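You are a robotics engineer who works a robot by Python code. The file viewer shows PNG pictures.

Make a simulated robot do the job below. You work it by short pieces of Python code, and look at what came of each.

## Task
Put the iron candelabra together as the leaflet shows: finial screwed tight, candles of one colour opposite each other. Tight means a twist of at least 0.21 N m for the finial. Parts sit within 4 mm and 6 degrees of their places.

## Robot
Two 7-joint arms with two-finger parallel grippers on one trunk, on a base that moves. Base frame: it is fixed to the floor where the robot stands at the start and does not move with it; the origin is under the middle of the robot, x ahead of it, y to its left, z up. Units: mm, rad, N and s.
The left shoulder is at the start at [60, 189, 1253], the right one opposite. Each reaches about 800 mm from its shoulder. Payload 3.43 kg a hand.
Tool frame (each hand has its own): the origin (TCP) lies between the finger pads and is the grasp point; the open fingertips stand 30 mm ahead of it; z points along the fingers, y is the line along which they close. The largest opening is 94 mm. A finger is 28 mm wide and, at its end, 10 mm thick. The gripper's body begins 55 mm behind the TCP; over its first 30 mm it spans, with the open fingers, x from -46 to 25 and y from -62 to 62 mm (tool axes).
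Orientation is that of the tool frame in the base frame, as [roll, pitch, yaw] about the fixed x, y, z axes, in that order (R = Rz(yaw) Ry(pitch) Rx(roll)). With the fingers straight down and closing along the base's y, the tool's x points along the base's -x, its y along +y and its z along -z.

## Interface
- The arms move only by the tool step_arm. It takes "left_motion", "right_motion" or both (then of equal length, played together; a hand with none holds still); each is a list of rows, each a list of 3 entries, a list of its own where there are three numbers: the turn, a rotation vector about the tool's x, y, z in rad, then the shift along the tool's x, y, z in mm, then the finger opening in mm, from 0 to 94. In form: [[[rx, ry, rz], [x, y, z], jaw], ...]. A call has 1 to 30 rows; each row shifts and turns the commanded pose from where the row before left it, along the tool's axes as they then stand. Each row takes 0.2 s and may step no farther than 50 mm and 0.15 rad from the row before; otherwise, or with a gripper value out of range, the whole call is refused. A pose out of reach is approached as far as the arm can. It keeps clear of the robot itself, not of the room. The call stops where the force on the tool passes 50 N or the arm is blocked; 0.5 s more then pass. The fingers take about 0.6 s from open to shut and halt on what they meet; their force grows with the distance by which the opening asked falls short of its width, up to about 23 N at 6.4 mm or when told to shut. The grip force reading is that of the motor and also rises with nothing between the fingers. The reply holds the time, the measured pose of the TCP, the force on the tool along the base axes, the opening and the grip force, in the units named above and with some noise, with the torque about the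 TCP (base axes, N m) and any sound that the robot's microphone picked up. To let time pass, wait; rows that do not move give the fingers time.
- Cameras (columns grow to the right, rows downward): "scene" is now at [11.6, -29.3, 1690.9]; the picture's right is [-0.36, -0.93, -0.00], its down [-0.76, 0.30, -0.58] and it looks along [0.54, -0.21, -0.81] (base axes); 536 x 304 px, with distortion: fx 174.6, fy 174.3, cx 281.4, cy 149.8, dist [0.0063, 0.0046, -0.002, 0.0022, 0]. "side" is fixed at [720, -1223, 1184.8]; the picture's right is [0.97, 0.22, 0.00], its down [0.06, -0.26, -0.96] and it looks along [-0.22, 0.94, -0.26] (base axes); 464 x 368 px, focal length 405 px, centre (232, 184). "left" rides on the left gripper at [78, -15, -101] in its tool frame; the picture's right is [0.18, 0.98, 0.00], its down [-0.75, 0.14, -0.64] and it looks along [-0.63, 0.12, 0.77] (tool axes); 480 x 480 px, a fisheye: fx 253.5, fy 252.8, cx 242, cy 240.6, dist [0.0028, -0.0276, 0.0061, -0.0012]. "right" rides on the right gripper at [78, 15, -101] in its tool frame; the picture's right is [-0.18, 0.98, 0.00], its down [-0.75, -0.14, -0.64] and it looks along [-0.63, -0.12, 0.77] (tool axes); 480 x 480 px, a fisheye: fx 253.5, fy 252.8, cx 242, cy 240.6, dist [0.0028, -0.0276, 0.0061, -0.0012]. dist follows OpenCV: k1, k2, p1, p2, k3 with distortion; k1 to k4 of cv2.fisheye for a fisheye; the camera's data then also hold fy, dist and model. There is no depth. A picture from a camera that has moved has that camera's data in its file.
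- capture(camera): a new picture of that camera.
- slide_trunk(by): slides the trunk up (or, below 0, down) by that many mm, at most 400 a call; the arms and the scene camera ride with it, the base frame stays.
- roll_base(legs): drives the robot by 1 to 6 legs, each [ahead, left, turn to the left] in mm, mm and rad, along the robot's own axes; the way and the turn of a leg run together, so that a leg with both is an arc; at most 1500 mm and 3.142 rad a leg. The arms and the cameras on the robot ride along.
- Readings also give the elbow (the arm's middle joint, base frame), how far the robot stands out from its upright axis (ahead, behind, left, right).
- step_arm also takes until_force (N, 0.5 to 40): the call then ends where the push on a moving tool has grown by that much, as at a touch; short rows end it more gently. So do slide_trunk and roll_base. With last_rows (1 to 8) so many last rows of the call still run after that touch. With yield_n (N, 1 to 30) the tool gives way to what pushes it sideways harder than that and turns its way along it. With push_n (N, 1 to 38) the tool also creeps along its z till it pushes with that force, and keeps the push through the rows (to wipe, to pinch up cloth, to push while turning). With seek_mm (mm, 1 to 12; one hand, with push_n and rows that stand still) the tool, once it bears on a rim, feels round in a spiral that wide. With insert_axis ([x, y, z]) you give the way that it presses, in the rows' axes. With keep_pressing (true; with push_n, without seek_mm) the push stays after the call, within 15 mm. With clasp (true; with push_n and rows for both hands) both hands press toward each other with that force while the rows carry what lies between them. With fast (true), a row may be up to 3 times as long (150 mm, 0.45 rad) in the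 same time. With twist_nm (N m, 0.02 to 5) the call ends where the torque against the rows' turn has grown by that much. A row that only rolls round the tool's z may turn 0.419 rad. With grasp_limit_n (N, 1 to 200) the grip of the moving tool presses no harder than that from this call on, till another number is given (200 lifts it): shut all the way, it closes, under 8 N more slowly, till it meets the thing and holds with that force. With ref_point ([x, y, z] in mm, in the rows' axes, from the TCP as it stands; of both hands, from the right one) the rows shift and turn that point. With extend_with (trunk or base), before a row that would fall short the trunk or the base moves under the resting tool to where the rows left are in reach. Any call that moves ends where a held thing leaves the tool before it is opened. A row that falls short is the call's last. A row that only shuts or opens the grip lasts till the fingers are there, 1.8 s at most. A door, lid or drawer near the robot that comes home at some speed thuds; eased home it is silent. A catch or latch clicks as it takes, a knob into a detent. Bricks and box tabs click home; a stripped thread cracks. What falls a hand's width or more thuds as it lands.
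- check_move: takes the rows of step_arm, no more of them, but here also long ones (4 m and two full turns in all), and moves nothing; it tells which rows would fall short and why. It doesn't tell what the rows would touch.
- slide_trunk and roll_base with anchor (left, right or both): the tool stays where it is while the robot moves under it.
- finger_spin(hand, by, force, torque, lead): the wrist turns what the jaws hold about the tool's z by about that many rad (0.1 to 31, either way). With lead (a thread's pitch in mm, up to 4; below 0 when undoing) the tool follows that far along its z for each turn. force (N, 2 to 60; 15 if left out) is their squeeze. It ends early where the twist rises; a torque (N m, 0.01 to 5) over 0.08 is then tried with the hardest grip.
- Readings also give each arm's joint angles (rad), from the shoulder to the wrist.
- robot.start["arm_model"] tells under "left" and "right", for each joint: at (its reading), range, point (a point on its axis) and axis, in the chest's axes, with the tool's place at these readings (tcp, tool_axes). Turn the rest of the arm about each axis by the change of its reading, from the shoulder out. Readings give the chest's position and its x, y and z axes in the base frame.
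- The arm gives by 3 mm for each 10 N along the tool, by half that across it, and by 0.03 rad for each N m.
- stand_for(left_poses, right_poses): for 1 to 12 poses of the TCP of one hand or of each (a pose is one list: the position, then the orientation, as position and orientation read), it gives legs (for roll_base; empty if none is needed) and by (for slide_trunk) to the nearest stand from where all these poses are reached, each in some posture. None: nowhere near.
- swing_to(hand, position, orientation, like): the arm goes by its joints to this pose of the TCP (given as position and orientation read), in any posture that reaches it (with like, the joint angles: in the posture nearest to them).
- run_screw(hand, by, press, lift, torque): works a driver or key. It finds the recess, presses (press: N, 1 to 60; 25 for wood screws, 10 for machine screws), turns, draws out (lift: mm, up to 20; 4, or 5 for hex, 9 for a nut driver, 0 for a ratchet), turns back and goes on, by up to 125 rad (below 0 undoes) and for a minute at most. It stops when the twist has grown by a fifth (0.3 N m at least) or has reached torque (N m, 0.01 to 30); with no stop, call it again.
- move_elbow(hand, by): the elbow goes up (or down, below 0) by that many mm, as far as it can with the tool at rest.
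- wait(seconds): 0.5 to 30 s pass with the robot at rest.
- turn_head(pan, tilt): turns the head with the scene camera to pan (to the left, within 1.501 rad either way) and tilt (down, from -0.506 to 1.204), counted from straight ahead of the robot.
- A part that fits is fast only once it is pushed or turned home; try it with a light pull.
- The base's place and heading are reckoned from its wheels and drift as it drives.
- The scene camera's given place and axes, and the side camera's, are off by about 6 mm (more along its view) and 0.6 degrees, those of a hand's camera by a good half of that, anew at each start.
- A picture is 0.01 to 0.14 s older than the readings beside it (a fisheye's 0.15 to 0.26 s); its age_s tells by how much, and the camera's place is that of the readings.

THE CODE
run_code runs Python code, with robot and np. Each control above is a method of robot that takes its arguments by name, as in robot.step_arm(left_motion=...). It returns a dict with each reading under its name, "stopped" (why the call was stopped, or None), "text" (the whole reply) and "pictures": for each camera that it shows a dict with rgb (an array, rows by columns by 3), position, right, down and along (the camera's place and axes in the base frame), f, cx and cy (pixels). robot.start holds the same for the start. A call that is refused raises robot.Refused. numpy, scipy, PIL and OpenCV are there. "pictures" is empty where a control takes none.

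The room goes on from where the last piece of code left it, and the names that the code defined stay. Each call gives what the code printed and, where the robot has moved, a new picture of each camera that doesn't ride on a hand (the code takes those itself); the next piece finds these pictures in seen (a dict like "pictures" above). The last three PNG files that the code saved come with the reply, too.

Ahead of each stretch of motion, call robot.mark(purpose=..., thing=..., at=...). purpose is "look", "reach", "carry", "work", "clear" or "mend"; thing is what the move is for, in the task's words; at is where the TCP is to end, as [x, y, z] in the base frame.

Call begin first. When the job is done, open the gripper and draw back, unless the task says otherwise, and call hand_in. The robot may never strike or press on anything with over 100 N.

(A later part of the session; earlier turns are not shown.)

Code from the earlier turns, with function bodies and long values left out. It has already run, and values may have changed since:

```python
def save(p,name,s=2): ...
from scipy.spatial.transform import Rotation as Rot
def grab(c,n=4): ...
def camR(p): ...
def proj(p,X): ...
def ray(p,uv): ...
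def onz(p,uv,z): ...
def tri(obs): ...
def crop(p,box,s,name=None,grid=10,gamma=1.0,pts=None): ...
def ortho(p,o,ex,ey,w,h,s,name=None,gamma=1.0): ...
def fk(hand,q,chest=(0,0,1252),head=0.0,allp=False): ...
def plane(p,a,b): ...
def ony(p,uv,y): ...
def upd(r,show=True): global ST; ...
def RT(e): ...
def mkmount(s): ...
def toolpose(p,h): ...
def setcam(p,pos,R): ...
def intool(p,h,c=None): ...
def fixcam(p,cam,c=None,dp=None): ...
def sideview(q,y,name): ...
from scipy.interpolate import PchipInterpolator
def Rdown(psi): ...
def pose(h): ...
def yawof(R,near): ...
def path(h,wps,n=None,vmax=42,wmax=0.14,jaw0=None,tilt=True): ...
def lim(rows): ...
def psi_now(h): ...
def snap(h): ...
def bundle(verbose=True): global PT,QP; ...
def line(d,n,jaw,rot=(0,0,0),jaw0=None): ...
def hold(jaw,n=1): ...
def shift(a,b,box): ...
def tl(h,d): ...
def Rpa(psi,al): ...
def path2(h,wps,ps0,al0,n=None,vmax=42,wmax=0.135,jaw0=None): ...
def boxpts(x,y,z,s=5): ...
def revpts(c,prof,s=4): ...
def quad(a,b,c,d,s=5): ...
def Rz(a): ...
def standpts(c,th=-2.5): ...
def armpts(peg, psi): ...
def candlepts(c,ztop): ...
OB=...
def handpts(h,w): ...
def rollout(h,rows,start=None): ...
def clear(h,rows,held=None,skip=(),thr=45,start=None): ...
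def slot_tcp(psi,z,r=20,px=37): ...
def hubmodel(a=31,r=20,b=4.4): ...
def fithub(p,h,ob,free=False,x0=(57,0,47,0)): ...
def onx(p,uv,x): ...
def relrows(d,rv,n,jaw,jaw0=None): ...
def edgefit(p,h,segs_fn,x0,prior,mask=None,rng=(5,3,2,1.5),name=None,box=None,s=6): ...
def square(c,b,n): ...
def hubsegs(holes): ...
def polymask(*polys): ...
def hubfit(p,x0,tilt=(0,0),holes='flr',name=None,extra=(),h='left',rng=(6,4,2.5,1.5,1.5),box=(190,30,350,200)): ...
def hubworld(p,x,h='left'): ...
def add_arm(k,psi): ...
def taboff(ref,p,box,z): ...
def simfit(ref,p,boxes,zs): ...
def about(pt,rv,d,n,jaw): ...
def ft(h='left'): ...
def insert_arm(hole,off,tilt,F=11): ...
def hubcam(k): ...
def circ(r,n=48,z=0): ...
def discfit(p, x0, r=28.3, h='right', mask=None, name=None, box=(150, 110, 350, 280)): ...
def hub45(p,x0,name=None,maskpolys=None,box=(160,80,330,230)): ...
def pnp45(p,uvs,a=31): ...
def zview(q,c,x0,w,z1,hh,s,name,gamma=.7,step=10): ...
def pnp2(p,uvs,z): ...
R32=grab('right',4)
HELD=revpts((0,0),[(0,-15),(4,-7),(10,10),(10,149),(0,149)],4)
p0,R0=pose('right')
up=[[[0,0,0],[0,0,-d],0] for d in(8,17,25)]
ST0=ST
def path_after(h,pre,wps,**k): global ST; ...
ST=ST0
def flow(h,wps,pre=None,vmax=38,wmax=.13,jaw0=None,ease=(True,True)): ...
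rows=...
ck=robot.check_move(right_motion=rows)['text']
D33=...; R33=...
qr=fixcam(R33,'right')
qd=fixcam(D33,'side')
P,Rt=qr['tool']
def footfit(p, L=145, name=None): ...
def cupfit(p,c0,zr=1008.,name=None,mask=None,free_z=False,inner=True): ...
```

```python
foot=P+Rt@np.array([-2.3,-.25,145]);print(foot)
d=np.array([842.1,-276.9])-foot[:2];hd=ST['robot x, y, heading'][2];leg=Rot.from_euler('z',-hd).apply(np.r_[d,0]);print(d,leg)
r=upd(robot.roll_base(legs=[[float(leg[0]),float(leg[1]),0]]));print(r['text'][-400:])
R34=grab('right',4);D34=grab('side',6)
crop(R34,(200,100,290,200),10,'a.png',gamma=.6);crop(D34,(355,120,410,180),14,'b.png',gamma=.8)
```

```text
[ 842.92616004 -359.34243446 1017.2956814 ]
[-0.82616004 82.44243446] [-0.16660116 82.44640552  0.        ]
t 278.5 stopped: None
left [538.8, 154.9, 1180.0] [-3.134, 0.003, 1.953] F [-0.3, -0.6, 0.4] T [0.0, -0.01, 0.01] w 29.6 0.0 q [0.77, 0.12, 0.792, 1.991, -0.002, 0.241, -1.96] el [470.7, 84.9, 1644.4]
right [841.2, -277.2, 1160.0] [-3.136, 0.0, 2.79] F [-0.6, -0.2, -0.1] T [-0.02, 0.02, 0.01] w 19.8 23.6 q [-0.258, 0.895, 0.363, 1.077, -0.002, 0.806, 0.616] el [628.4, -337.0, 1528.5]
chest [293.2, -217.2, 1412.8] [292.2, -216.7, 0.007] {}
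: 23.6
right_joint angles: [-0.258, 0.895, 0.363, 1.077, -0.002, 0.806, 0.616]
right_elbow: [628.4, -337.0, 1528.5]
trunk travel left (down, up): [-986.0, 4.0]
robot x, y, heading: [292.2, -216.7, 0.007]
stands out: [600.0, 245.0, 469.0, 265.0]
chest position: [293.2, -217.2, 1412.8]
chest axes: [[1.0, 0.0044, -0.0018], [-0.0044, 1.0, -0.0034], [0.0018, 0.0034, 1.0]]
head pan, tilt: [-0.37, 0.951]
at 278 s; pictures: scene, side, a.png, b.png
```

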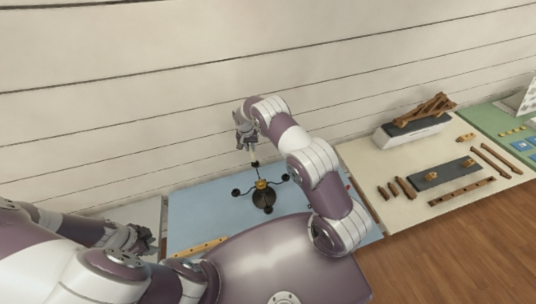

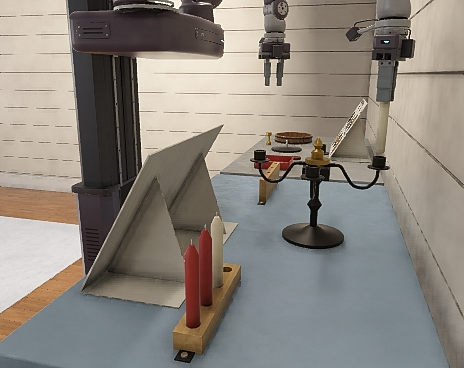

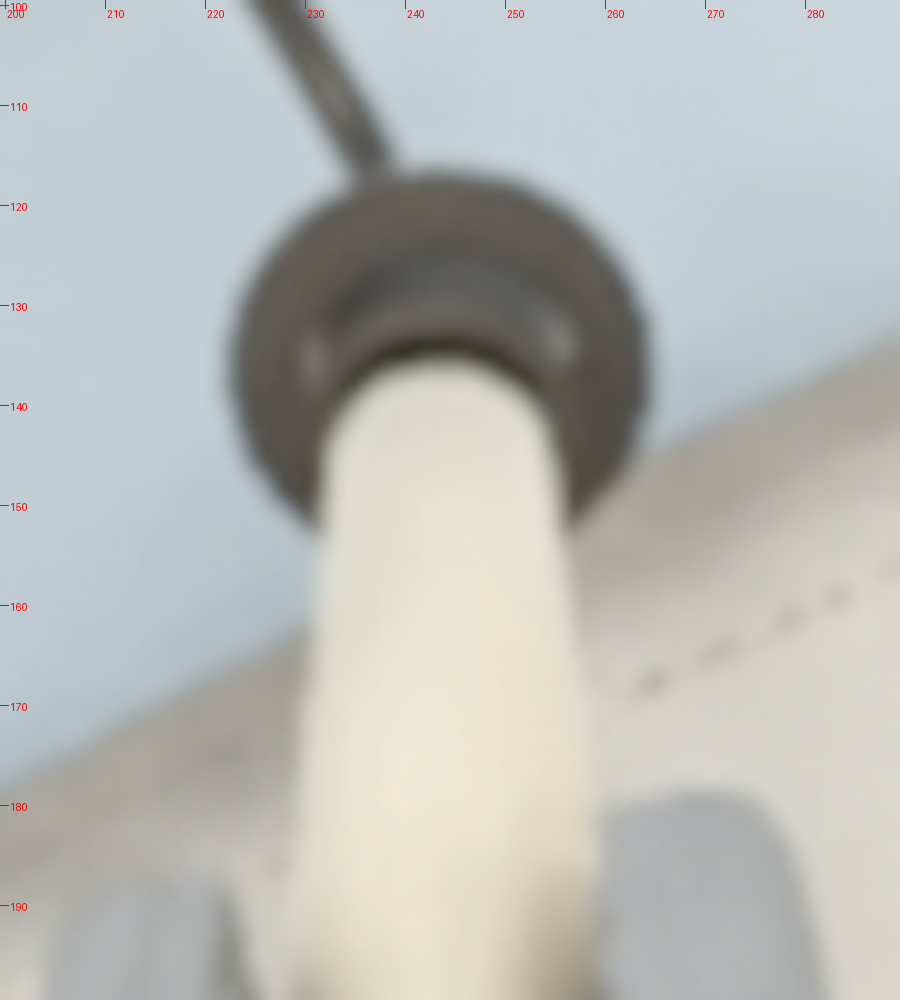

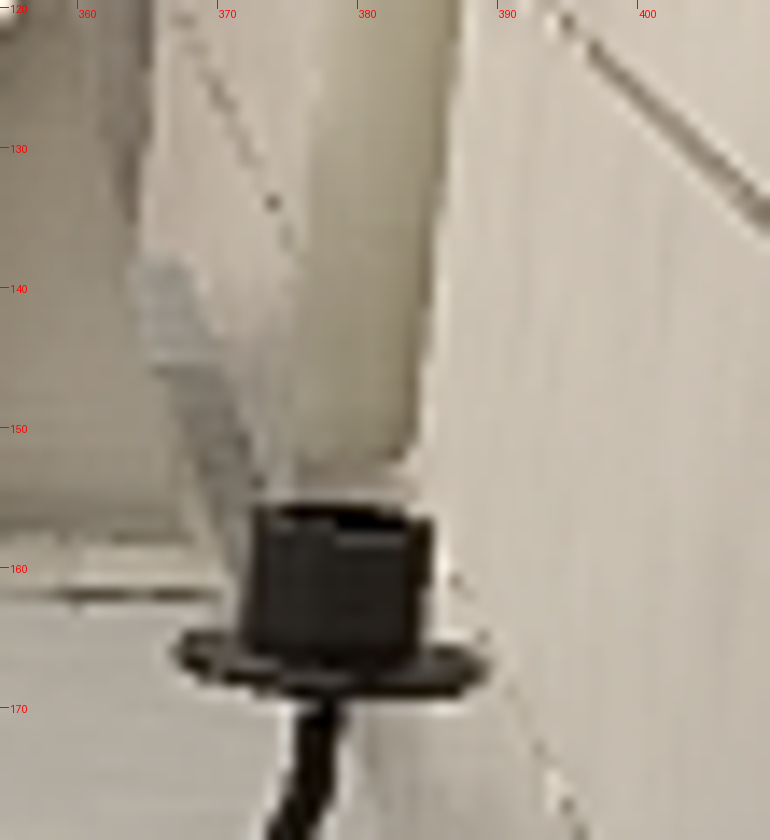

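```python
def footfit(p,L=145,name=None,rc=10.45,xt=0.,mask=None):
    cam=intool(p,'right')['position']
    def segs(x):
        Xs=[];Ts=[]
        a0=np.arctan2(cam[1]-x[1],cam[0]-x[0]);a=a0+np.linspace(-1.2,1.2,25)
        Xs.append(np.c_[x[0]+x[3]*np.cos(a),x[1]+x[3]*np.sin(a),np.full(25,L)]);Ts.append(np.c_[-np.sin(a),np.cos(a),np.zeros(25)])
        for s in(-1,1):
            z=np.linspace(45,L-8,22);t=(L-z)/(L-15);c=np.c_[x[0]+(xt-x[0])*t,x[1]+(x[2]-x[1])*t]
            D=np.linalg.norm(cam[:2]-c,axis=1);b=np.arctan2(cam[1]-c[:,1],cam[0]-c[:,0])+s*np.arccos(x[3]/D)
            Xs.append(np.c_[c[:,0]+x[3]*np.cos(b),c[:,1]+x[3]*np.sin(b),z]);Ts.append(np.tile([0,0,1.],(22,1)))
        X=np.vstack(Xs);return X,np.vstack(Ts),np.zeros(len(X))
    return edgefit(p,'right',segs,[-1,0,0,rc],lambda x:np.array([(x[3]-rc)/.2,x[2]/2]),mask=mask,rng=(3,2,1.5),name=name,box=(215,120,275,200),s=10)
print(footfit(R33),footfit(R34))
CM=polymask([(229,136),(236,131),(251,131),(258,136),(266,200),(222,200)])
def offset(p,c0,foot,zr=1008.,name='a.png'):
    x,n,e=cupfit(p,c0,zr,name=name,mask=CM,inner=False);P,Rt=fixcam(p,'right')['tool'];F=P+Rt@np.array(foot)
    print('cup',x.round(2),n,round(e,2),'foot',F.round(2),'need base',(x-F).round(2),'tool',(Rt.T@(x-F)).round(2),'tilt',np.degrees(Rt[:2,2]).round(2));return x-F
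offset(R34,(842,-277),(-2.2,-.25,145))
qd=fixcam(D34,'side');zview(qd,(842,-277),-30,60,1060,90,12,'b.png',gamma=.9)
```

```text
(array([-2.77139287, -0.29816312, -0.51186532, 10.63303854]), np.int64(68), np.float64(0.07529323310094047)) (array([-1.65941819, -0.21096982, -0.35268842, 10.53523987]), np.int64(68), np.float64(0.2218102925577614))
cup [ 841.1  -275.54 1008.  ] 46 0.38 foot [ 841.78 -276.04 1015.53] need base [-0.69  0.5  -7.53] tool [0.82 0.27 7.53] tilt [-0.06 -0.26]
at 278 s; pictures: a.png, b.png
```

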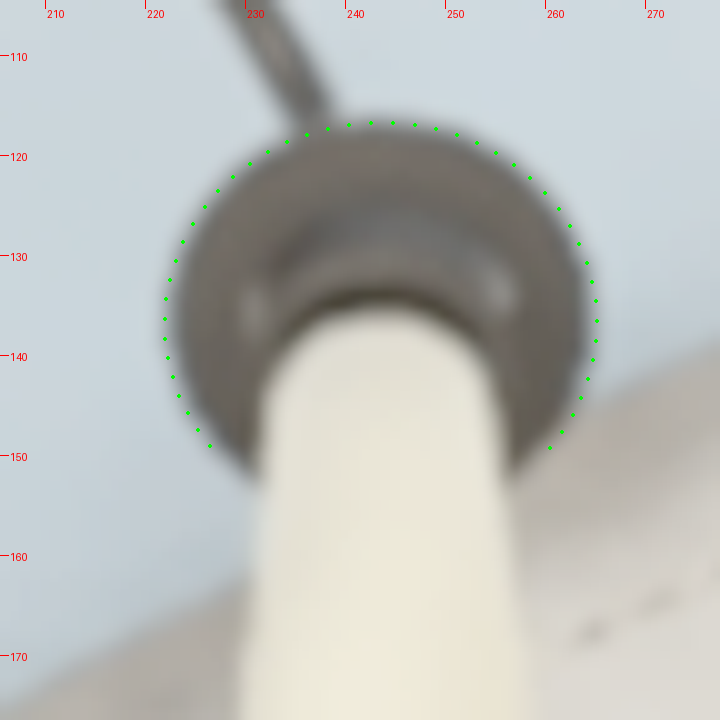

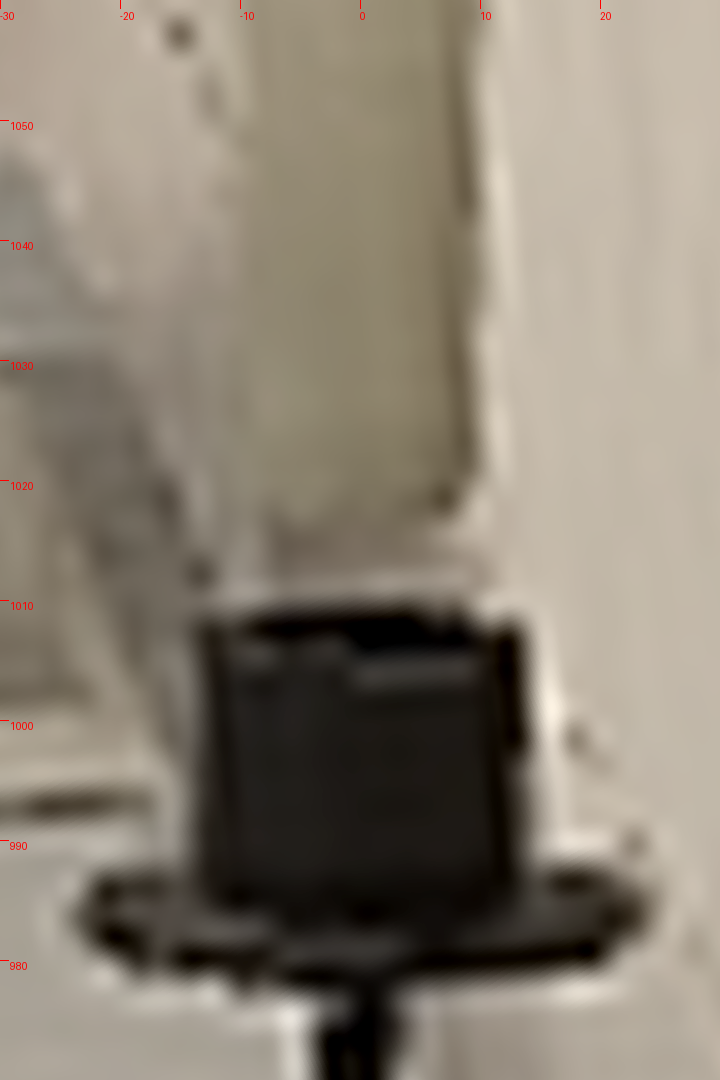

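```python
def down(steps,dxy=(0,0),jaw=0,nxy=2):
    R=pose('right')[1];rows=[]
    for i,s in enumerate(steps):
        d=np.array([0,0,-s],float)
        if i<nxy: d[:2]=np.array(dxy)/nxy
        rows.append([[0,0,0],(R.T@d).tolist(),jaw])
    return rows
z0=pose('right')[0][2]
rows=down([3,3,2,2,2,3,3,3,3,2,2,1.5,1.5,1.5,1.5],(-.2,.3))
r=upd(robot.step_arm(right_motion=rows,until_force=4));ft('right');print('down',z0-pose('right')[0][2])
R35=grab('right',4);D35=grab('side',6)
crop(R35,(200,100,290,270),7,'a.png',gamma=.6);zview(fixcam(D35,'side'),(842,-277),-40,80,1160,190,7,'b.png',gamma=.9)
```

```text
t 281.7 stopped: None
left [538.4, 152.4, 1181.0] [-3.137, 0.001, 1.954] F [-0.4, -0.5, 0.8] T [-0.01, 0.03, 0.0] w 29.6 0.0 q [0.771, 0.122, 0.792, 1.99, -0.002, 0.243, -1.963] el [468.8, 84.4, 1643.2]
right [839.1, -276.6, 1127.8] [-3.142, -0.001, 2.788] F [0.5, 1.2, 1.9] T [0.04, -0.07, 0.0] w 19.8 23.9 q [-0.26, 0.967, 0.374, 1.04, 0.0, 0.759, 0.618] el [635.0, -333.4, 1507.2]
chest [291.6, -220.4, 1413.7] [292.1, -217.1, 0.005] {"right joints allow a turn about the tool's z of": [2.269, -3.491]}
tool F [-0.1  1.3 -1.9] T [-0.062 -0.052 -0.   ]
down 32.200000000000045
at 282 s; pictures: scene, side, a.png, b.png
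```

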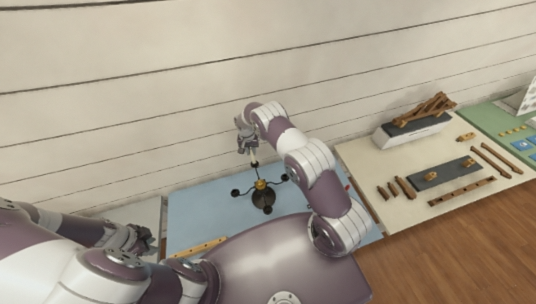

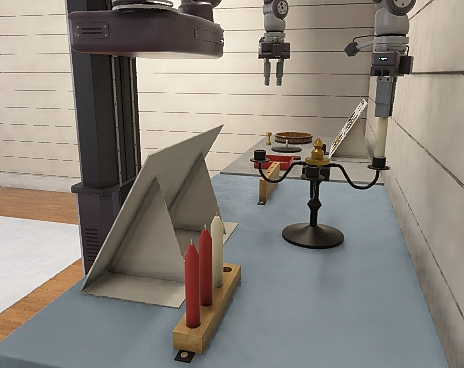

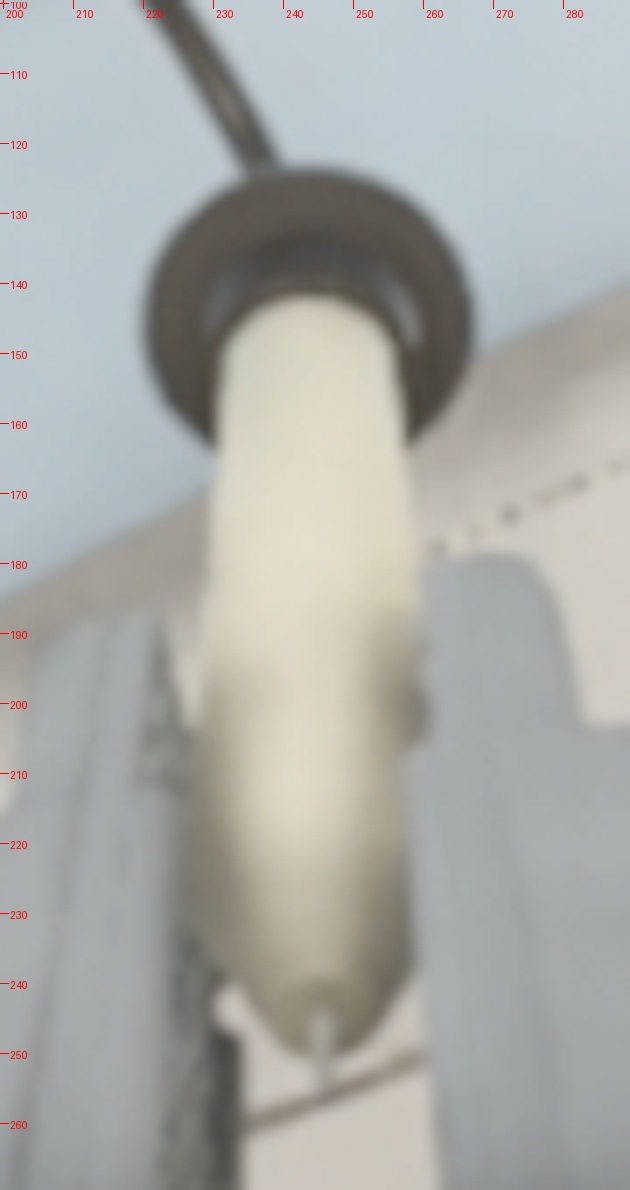

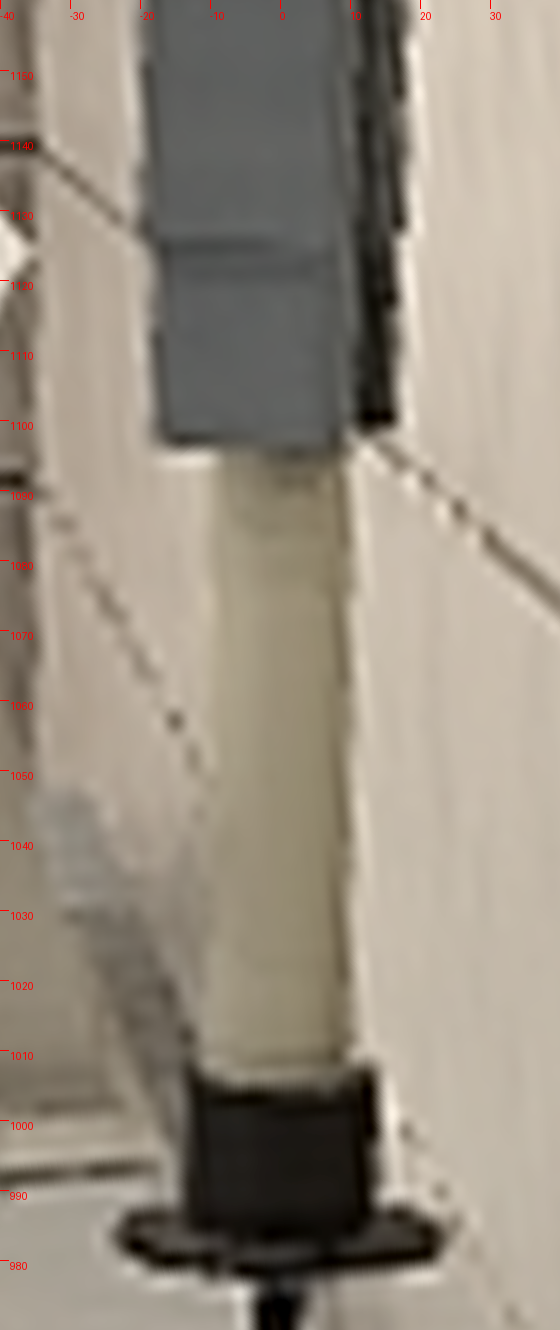

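```python
robot.mark(purpose='work',thing='first white candle',at=[839,-277,1126])
z0=pose('right')[0][2]
r=upd(robot.step_arm(right_motion=down([.8,.8,.8]),until_force=4));ft('right');print('down',z0-pose('right')[0][2])
R36=grab('right',4);D36=grab('side',6)
print(shift(R35,R36,(215,115,272,140)),shift(R35,R36,(235,235,257,262)),shift(D35,D36,(365,158,392,172)))
```

```text
t 282.9 stopped: stopped in row 3 (right hand): the force on the tool changed by as much as was asked; the commanded pose now lies on the row's line, as far along as the tool got
left [538.8, 152.3, 1180.9] [-3.137, 0.001, 1.954] F [0.5, -0.6, -0.5] T [0.01, -0.02, -0.01] w 29.6 0.1 q [0.771, 0.122, 0.791, 1.99, -0.002, 0.243, -1.962] el [468.8, 84.4, 1643.2]
right [841.3, -276.8, 1128.4] [-3.139, -0.001, 2.788] F [-0.3, 0.0, 2.5] T [-0.05, -0.06, 0.03] w 19.8 22.7 q [-0.264, 0.97, 0.372, 1.037, -0.003, 0.763, 0.625] el [634.0, -331.0, 1503.4]
chest [291.8, -220.4, 1413.6] [292.1, -217.1, 0.005] {"right joints allow a turn about the tool's z of": [2.269, -3.491], 'stopped in row 3 (right hand)': "the force on the tool changed by as much as was asked; the commanded pose now lies on the row's line, as far along as the tool got"}
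tool F [ 0.3 -0.1 -2.5] T [ 0.026 -0.074 -0.03 ]
down -0.6000000000001364
[-0.01 -0.1 ] [0.12 0.16] [0.02 0.24]
at 283 s; pictures: scene, side
```

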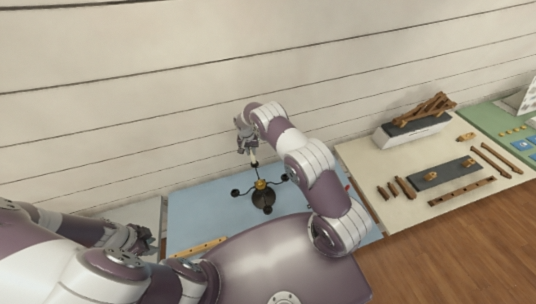

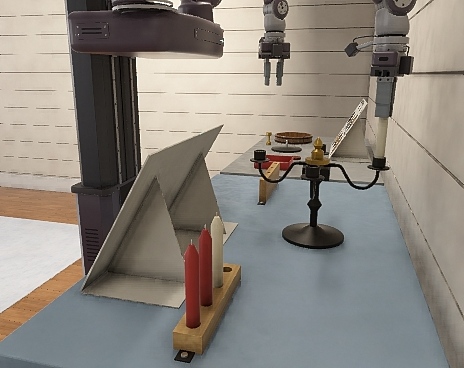

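```python
del OB['c1'];OB['k1']=revpts((841,-276),[(11,990),(11,1122),(4,1138),(0,1146)])
p0,R0=pose('right')
pre=hold(38)+[[[0,0,0],(R0.T@np.array([0,0,d])).tolist(),40] for d in(12,24)]
rows=flow('right',[((p0[0]-14,p0[1]-3,1187),158,40),((770,-335,1185),145,40),((640,-500,1100),112,40),((556,-598,1040),92,40),((550,-604,1004),90,40)],pre=pre,vmax=42)
print(lim(rows));clear('right',rows,thr=45)
ck=robot.check_move(right_motion=rows)['text'];print(ck[:300])
for i,(p,R,j) in enumerate(rollout('right',rows)): print(i+1,p.round(1))
```

```text
(17, np.float64(0.113), np.float64(39.6))
clear right {('fing', 'k1'): (6, 1), ('body', 'wall'): (39, 1), ('body', 'k1'): (37, 1), ('fing', 'c2'): (20, 17), ('body', 'leaflet'): (29, 17)}
every row is in reach
1 [ 841.3 -276.8 1128.4]
2 [ 841.3 -276.8 1140.4]
3 [ 841.3 -276.8 1164.4]
4 [ 816.9 -285.5 1186.9]
5 [ 789.  -313.4 1186. ]
6 [ 762.8 -343.  1184.2]
7 [ 737.9 -372.5 1176. ]
8 [ 715.1 -401.6 1162. ]
9 [ 693.7 -430.1 1144.7]
10 [ 672.8 -458.1 1126.3]
11 [ 651.3 -486.  1108.3]
12 [ 628.3 -514.1 1092.9]
13 [ 604.  -542.9 1080.6]
14 [ 579.9 -571.2 1067.2]
15 [ 558.4 -595.5 1045.3]
16 [ 551.4 -602.8 1017.7]
17 [ 550. -604. 1004.]
at 283 s; pictures: scene, side
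```

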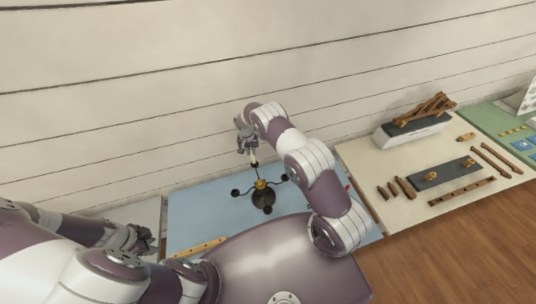

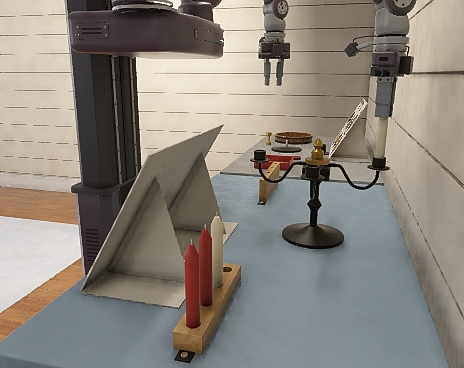

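```python
def release(name,rise=(12,26,16)):
    p0,R0=pose('right')
    robot.mark(purpose='clear',thing=name,at=[float(p0[0]),float(p0[1]),float(p0[2]+sum(rise))])
    return upd(robot.step_arm(right_motion=hold(38)+[[[0,0,0],(R0.T@np.array([0,0,d])).tolist(),40] for d in rise]),show=False)
r=release('first white candle');print(r['stopped'],r['right_position'],r['right_width'])
if r['stopped'] is None:
    rows=flow('right',[((770,-340,1178),145,40),((640,-500,1100),112,40),((556,-598,1040),92,40),((550,-604,1004),90,40)],vmax=44)
    print(lim(rows));clear('right',rows,thr=45)
    robot.mark(purpose='reach',thing='second white candle',at=[550,-604,948])
    r=upd(robot.step_arm(right_motion=rows))
    R37=grab('right',4);D37=grab('side',6)
    crop(R37,(205,100,280,270),7,'a.png',gamma=1.3);crop(D37,(240,80,400,260),6,'b.png',gamma=.8)
```

```text
None [840.3, -276.8, 1181.3] 39.6
(14, np.float64(0.113), np.float64(40.9))
clear right {('fing', 'k1'): (8, 1), ('fing', 'c2'): (20, 14), ('body', 'leaflet'): (29, 14)}
t 288.7 stopped: None
left [539.3, 151.7, 1180.3] [-3.137, 0.0, 1.954] F [0.0, -0.5, -0.3] T [0.01, 0.02, 0.02] w 29.6 0.0 q [0.77, 0.14, 0.75, 2.014, -0.003, 0.241, -1.958] el [466.4, 88.2, 1640.1]
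right [551.3, -603.8, 1003.8] [-3.14, -0.003, 1.575] F [0.6, -0.3, 0.1] T [-0.01, 0.0, 0.0] w 39.6 0.2 q [0.778, 0.688, 0.993, 1.501, 0.019, -0.037, 0.773] el [531.5, -586.0, 1481.1]
chest [291.7, -222.2, 1410.2] [292.1, -217.1, 0.005] {"right joints allow a turn about the tool's z of": [5.061, -6.283]}
at 289 s; pictures: scene, side, a.png, b.png
```

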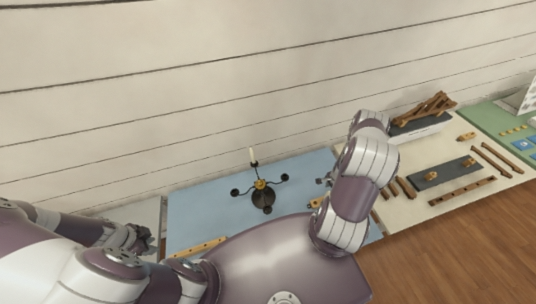

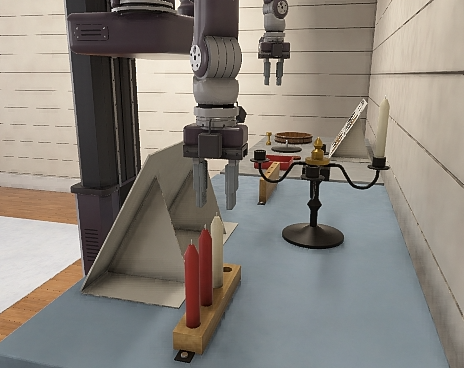

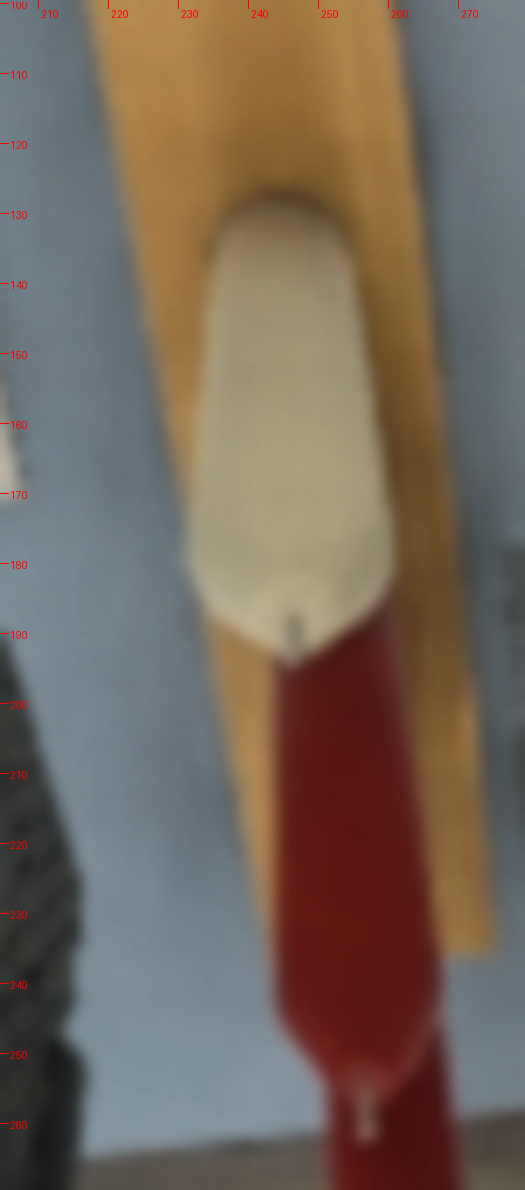

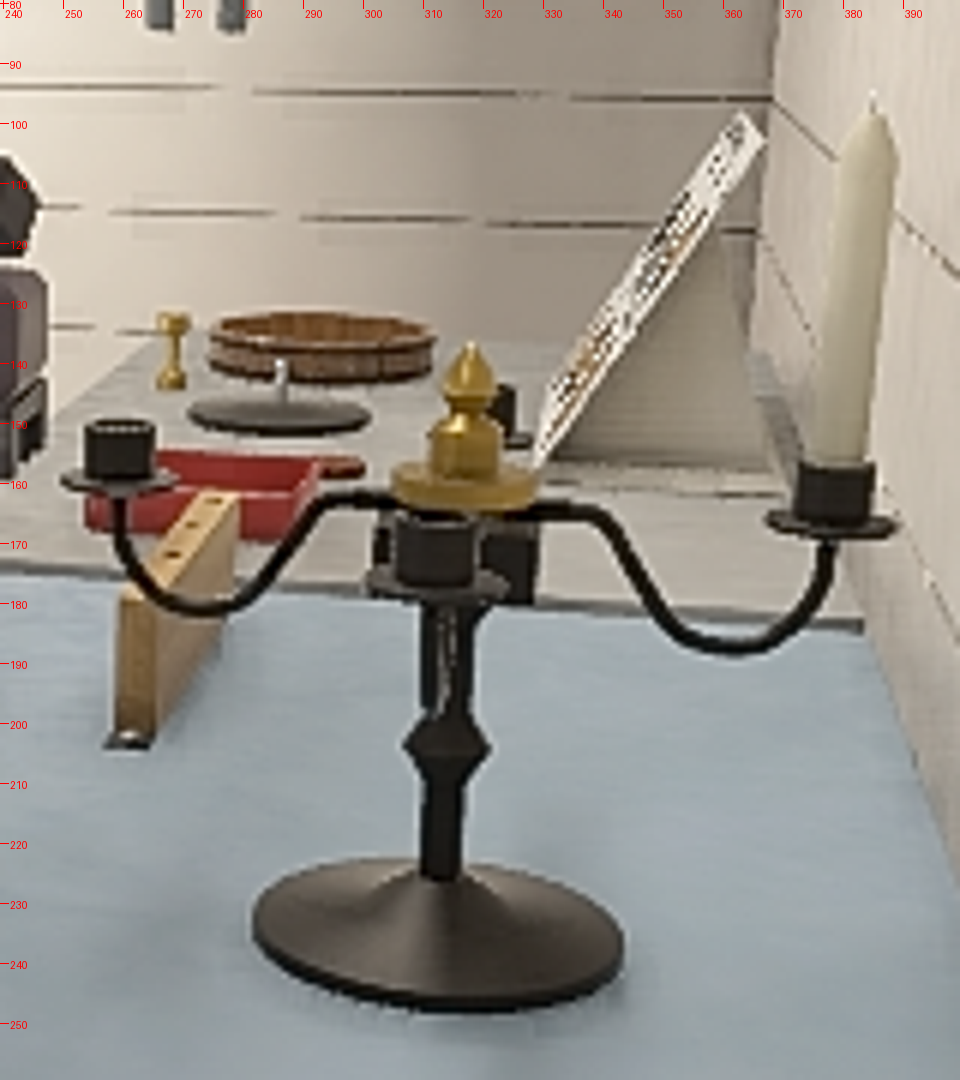

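```python
qt=intool(R32,'right');print('c1 top in tool',onz(qt,(245.7,244),-7))
def pick(p,uv,psi,name):
    q=fixcam(p,'right');P,Rt=q['tool'];Xc=onz(q,uv,955.2+P[2]-pose('right')[0][2]-1);print('candle',Xc.round(1),'tool',(Rt.T@(Xc-P)).round(2))
    p0,R0=pose('right');tgt=p0+(Xc-P);tgt[2]=948.5
    assert np.linalg.norm((Xc-P)[:2])<6
    rows=path('right',[((tgt[0],tgt[1],985),psi,36),(tgt,psi,30)],n=5)+hold(0)
    r=upd(robot.step_arm(right_motion=rows));ft('right');return r
r=pick(R37,(246.4,187),90,'second white candle')
print('c3',onz(fixcam(R37,'right'),(256.6,254.7),955.2))
R38=grab('right',4)
crop(R38,(190,110,300,290),6,'a.png',gamma=.9)
```

```text
c1 top in tool [-0.26649761 -0.13882188 -7.        ]
candle [ 550.9 -604.5  955.6] tool [ 0.47  1.29 49.6 ]
t 290.6 stopped: None
left [539.3, 151.6, 1180.3] [-3.137, 0.0, 1.954] F [0.8, -0.4, 1.1] T [0.04, 0.0, 0.01] w 29.6 0.1 q [0.77, 0.14, 0.75, 2.014, -0.003, 0.241, -1.96] el [466.4, 88.2, 1640.1]
right [549.9, -604.3, 949.2] [-3.14, -0.001, 1.563] F [-0.6, 0.6, -0.4] T [0.01, 0.02, 0.0] w 19.7 22.7 q [0.777, 0.902, 0.988, 1.328, -0.009, -0.075, 0.812] el [541.7, -595.9, 1425.9]
chest [291.7, -222.3, 1410.2] [292.1, -217.0, 0.005] {"right joints allow a turn about the tool's z of": [5.061, -6.283]}
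tool F [ 0.6 -0.6  0.4] T [0.02 0.01 0.  ]
c3 [ 548.70238934 -665.77019138  955.2       ]
at 291 s; pictures: scene, side, a.png
```

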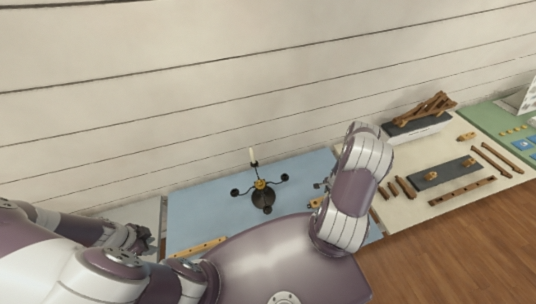

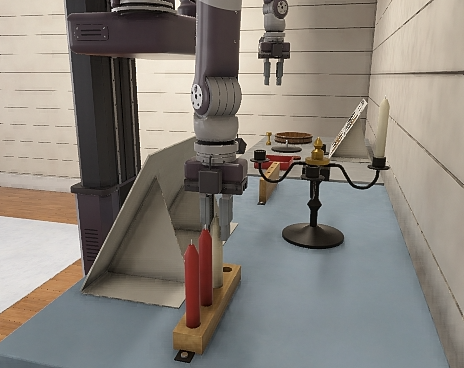

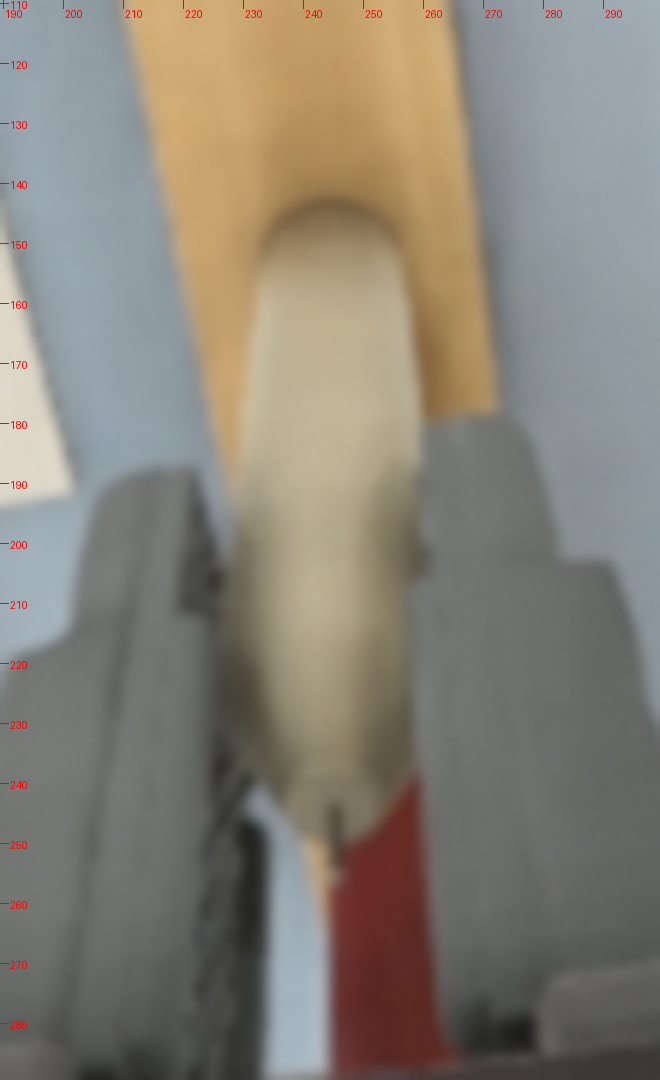

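```python
p0,R0=pose('right')
rows=flow('right',[((p0[0]+2,p0[1]+8,1025),91,0),((572,-535,1098),100,0),((596,-410,1160),114,0),((578,-300,1170),123,0),((568.3,-264.2,1161),125,0)],pre=up)
print(lim(rows));clear('right',rows,held=HELD,skip=('c2',),thr=45)
ck=robot.check_move(right_motion=rows)['text'];print(ck[:400])
for i,(p,R,j) in enumerate(rollout('right',rows)): print(i+1,p.round(1))
if ck.startswith('every'):
    del OB['c2']
    robot.mark(purpose='carry',thing='second white candle',at=[568,-264,1128])
    r=upd(robot.step_arm(right_motion=rows));ft('right')
    R39=grab('right',4);D39=grab('side',6)
    f_=footfit(R39);print(f_)
    offset(R39,(569.3,-265.5),(f_[0][0]-.4,f_[0][1],145),zr=1007)
    zview(fixcam(D39,'side'),(570,-266.8),-30,60,1060,90,12,'b.png',gamma=.9)
```

```text
(15, np.float64(0.066), np.float64(37.8))
clear right {('fing', 'c3'): (37, 2), ('body', 'leaflet'): (29, 1), ('wrist', 'leaflet'): (45, 1), ('held', 'leaflet'): (43, 1), ('held', 'c3'): (41, 3), ('held', 'table'): (7, 1), ('held', 'in4'): (9, 15)}
every row is in reach
1 [ 549.9 -604.3  957.2]
2 [ 549.9 -604.3  974.2]
3 [ 550.  -604.4  999.2]
4 [ 553.3 -591.6 1034.5]
5 [ 560.7 -570.3 1064.6]
6 [ 569.4 -544.2 1090.5]
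7 [ 577.4 -514.8 1112.8]
8 [ 585.6 -483.6 1132.3]
9 [ 592.4 -450.2 1148.5]
10 [ 596.  -414.2 1159.3]
11 [ 593.5 -377.  1164.6]
12 [ 586.8 -340.  1168.4]
13 [ 578.7 -303.1 1170. ]
14 [ 571.9 -276.2 1165.2]
15 [ 568.3 -264.2 1161. ]
t 294.6 stopped: None
left [538.3, 152.7, 1180.7] [-3.137, 0.001, 1.954] F [-1.2, -0.2, -0.4] T [-0.02, -0.02, 0.0] w 29.6 0.0 q [0.77, 0.15, 0.749, 2.016, -0.003, 0.232, -1.958] el [469.4, 86.1, 1642.0]
right [566.8, -262.1, 1159.1] [3.139, 0.006, 2.182] F [-0.5, 0.3, -0.6] T [-0.01, -0.03, 0.0] w 19.7 22.8 q [-0.599, 0.103, 0.934, 1.899, -0.026, 0.201, 1.587] el [490.0, -316.6, 1622.3]
chest [291.5, -219.9, 1413.5] [292.1, -217.0, 0.005] {"right joints allow a turn about the tool's z of": [1.396, -4.538]}
tool F [ 0.5 -0.2  0.6] T [-0.019 -0.025  0.   ]
(array([-2.4236783 , -0.26303458, -0.02228177, 10.70252873]), np.int64(67), np.float64(0.2235786643380143))
cup [ 567.08 -269.53 1007.  ] 44 0.24 foot [ 567.68 -265.64 1013.41] need base [-0.6  -3.89 -6.41] tool [-2.8  -2.74  6.42] tilt [ 0.26 -0.27]
at 295 s; pictures: scene, side, a.png, b.png
```

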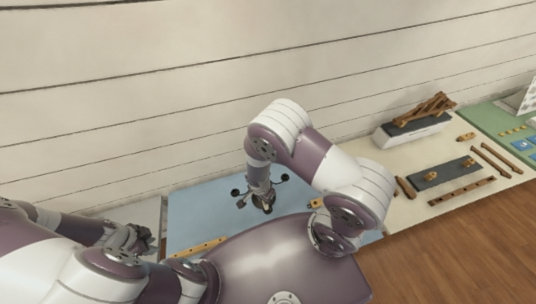

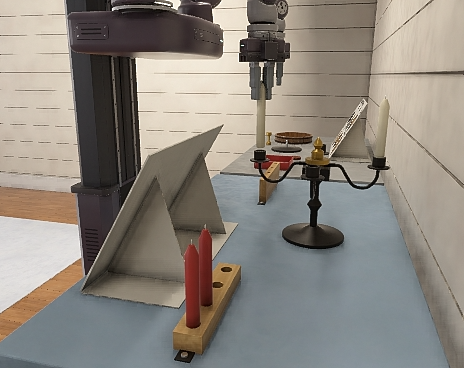

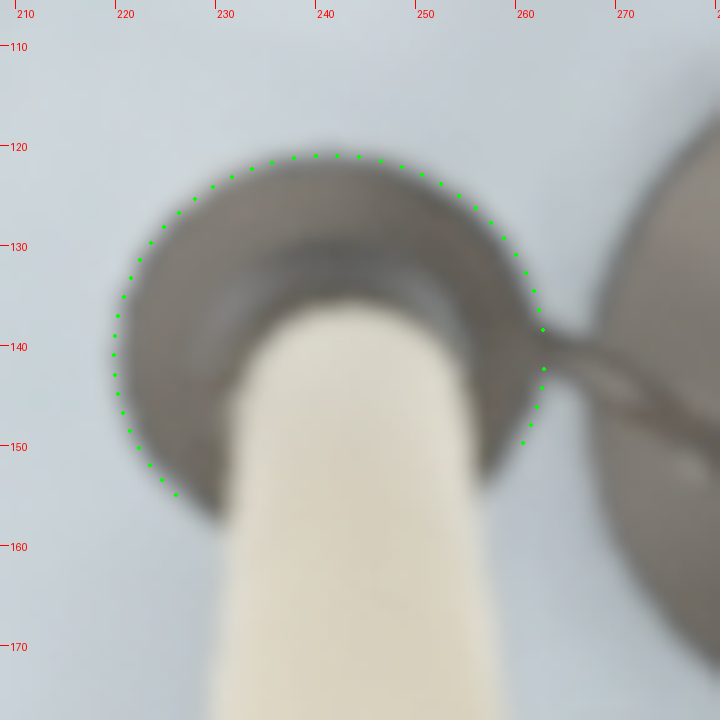

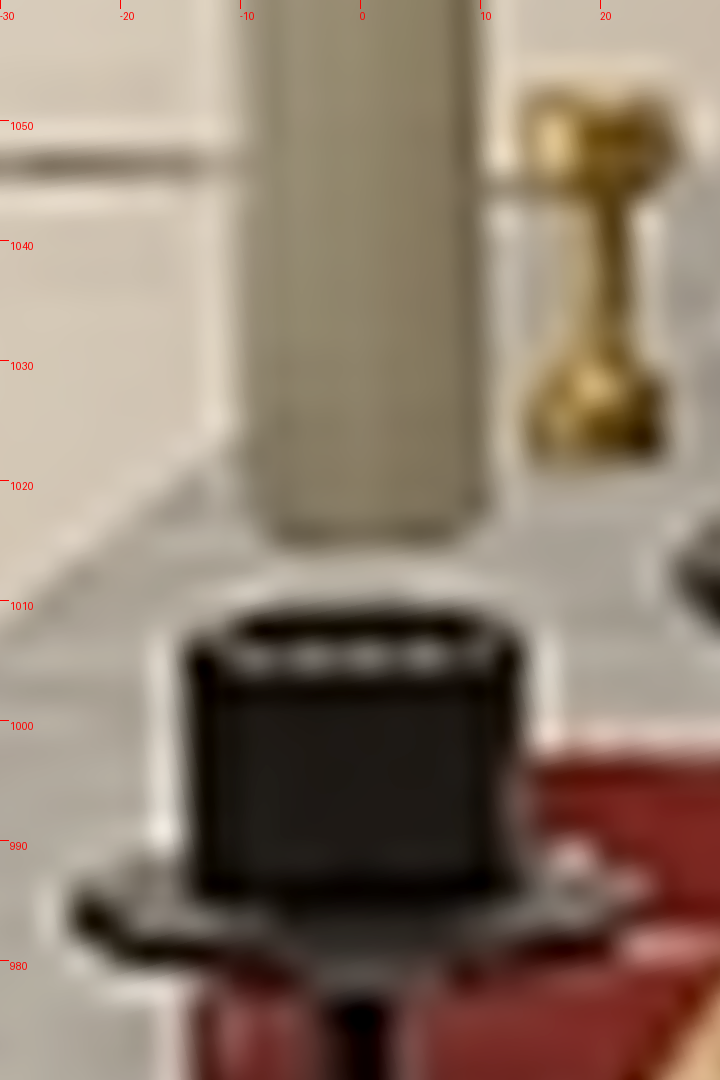

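```python
z0=pose('right')[0][2]
rows=down([1.5,1.5,1.5,2,2,2,3,3,3,3,3,2,2,1.5,1.2,1.2,1.2,1.2],(-.3,-4.2))
r=upd(robot.step_arm(right_motion=rows,until_force=4));ft('right');print('down',z0-pose('right')[0][2])
R40=grab('right',4);D40=grab('side',6)
crop(R40,(200,100,290,270),7,'a.png',gamma=.6);zview(fixcam(D40,'side'),(570,-266.8),-40,80,1160,190,7,'b.png',gamma=.9)
```

```text
t 298.3 stopped: stopped in row 16 (right hand): the force on the tool changed by as much as was asked; the commanded pose now lies on the row's line, as far along as the tool got
left [538.4, 152.8, 1180.6] [-3.137, 0.001, 1.954] F [-0.2, -0.2, -0.5] T [0.01, -0.01, 0.01] w 29.6 0.1 q [0.77, 0.148, 0.749, 2.016, -0.003, 0.232, -1.958] el [469.4, 86.1, 1642.0]
right [566.5, -265.8, 1128.7] [-3.139, 0.005, 2.183] F [-0.5, 1.1, -0.8] T [0.18, 0.0, 0.02] w 19.7 23.2 q [-0.583, 0.188, 0.981, 1.845, -0.04, 0.127, 1.583] el [512.1, -309.1, 1602.3]
chest [291.7, -219.8, 1413.5] [292.1, -217.1, 0.005] {"right joints allow a turn about the tool's z of": [1.396, -6.283], 'stopped in row 16 (right hand)': "the force on the tool changed by as much as was asked; the commanded pose now lies on the row's line, as far along as the tool got"}
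tool F [1.2 0.2 0.8] T [-0.104  0.147 -0.02 ]
down 30.399999999999864
at 298 s; pictures: scene, side, a.png, b.png
```

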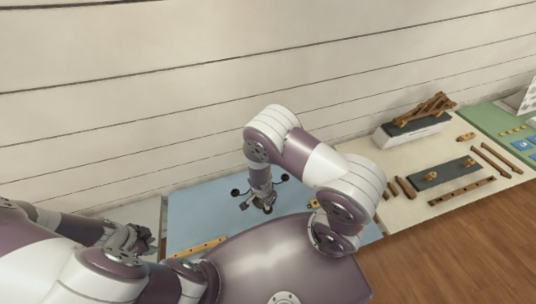

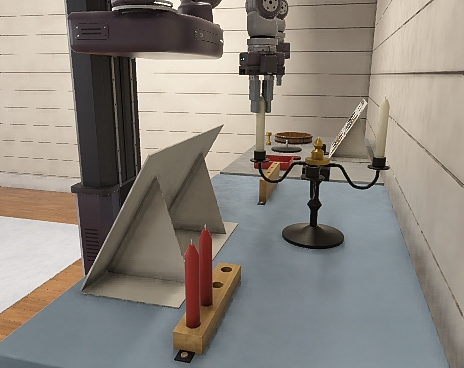

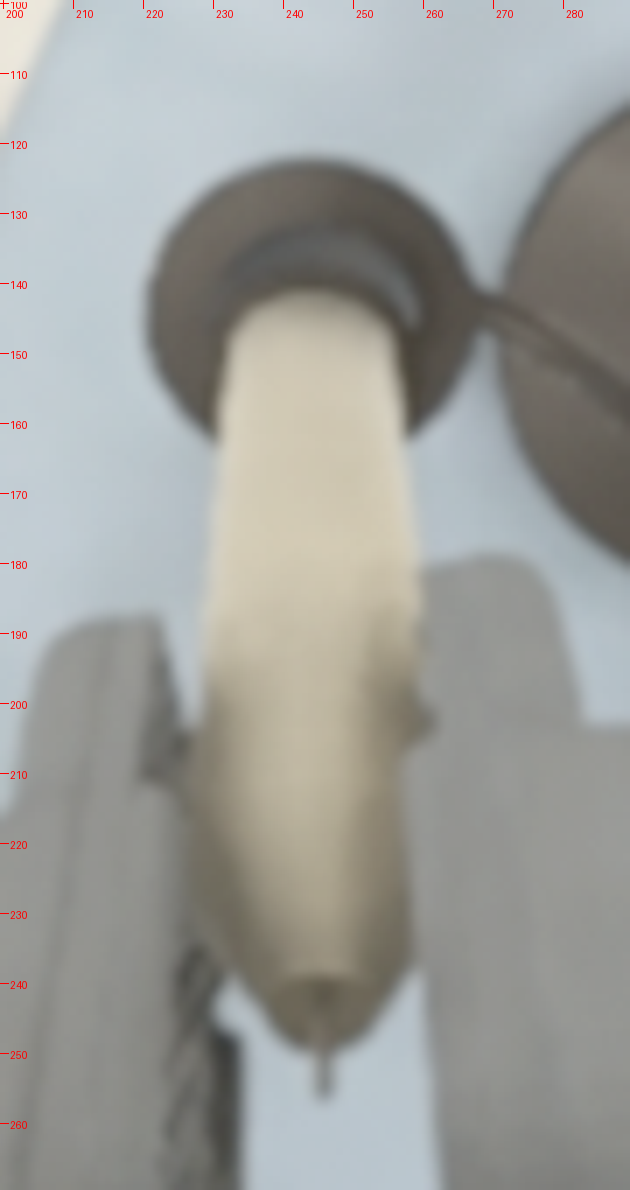

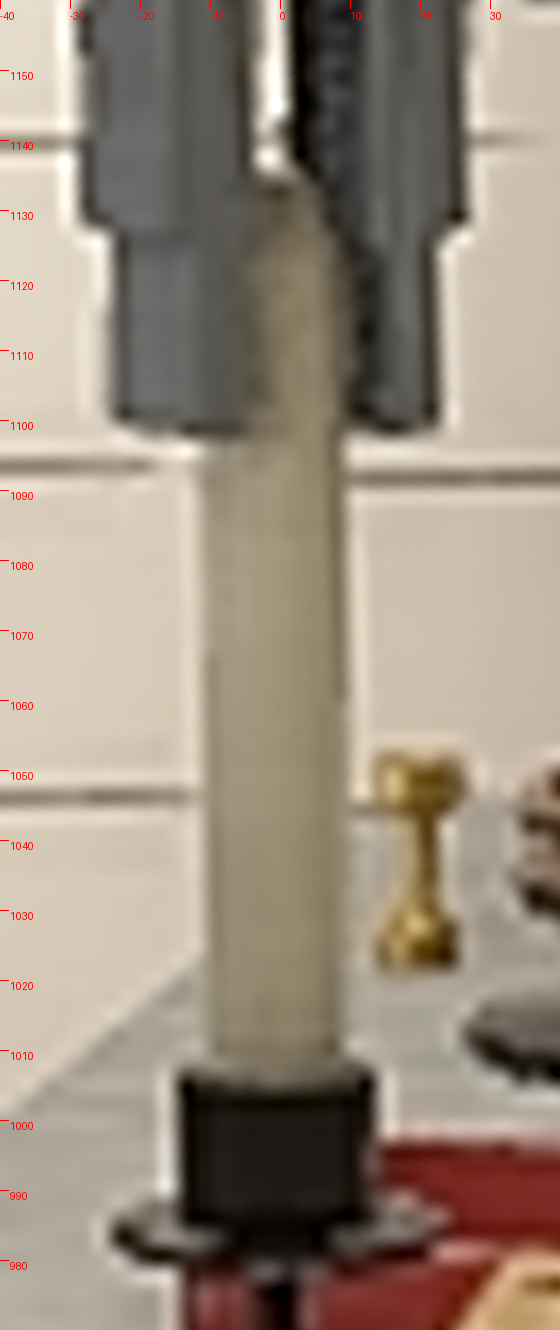

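```python
OB['k2']=revpts((568,-267),[(11,990),(11,1122),(4,1138),(0,1146)])
r=release('second white candle',rise=(12,26,16));print(r['stopped'],r['right_position'],r['right_width'])
if r['stopped'] is None:
    rows=flow('right',[((588,-330,1178),119,40),((592,-480,1115),104,40),((553,-655,1040),90,40),((548.5,-665.5,1004),88,40)],vmax=44)
    print(lim(rows));clear('right',rows,thr=45)
    ck=robot.check_move(right_motion=rows)['text'];print(ck[:400])
    if ck.startswith('every'):
        robot.mark(purpose='reach',thing='first red candle',at=[549,-665,948])
        r=upd(robot.step_arm(right_motion=rows))
        R41=grab('right',4);D41=grab('side',6)
        crop(R41,(205,100,280,270),7,'a.png',gamma=.8);crop(D41,(240,80,400,260),6,'b.png',gamma=.8)
```

```text
None [566.6, -267.3, 1183.4] 39.7
(13, np.float64(0.071), np.float64(41.6))
clear right {('fing', 'k2'): (17, 1), ('fing', 'c3'): (20, 13), ('body', 'leaflet'): (30, 13)}
every row is in reach
t 303.6 stopped: None
left [539.4, 151.2, 1180.5] [-3.137, 0.0, 1.954] F [-0.5, -0.5, -0.8] T [-0.02, 0.03, 0.0] w 29.6 0.0 q [0.77, 0.162, 0.721, 2.035, -0.003, 0.229, -1.958] el [469.4, 86.1, 1642.0]
right [549.4, -665.1, 1003.0] [3.141, 0.0, 1.538] F [-0.2, 0.3, -0.4] T [0.0, 0.01, -0.02] w 39.7 0.1 q [0.916, 0.761, 0.916, 1.374, 0.003, 0.089, 0.686] el [511.0, -617.9, 1476.2]
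chest [291.2, -221.1, 1411.2] [292.1, -217.1, 0.005] {"right joints allow a turn about the tool's z of": [5.061, -6.283]}
at 304 s; pictures: scene, side, a.png, b.png
```

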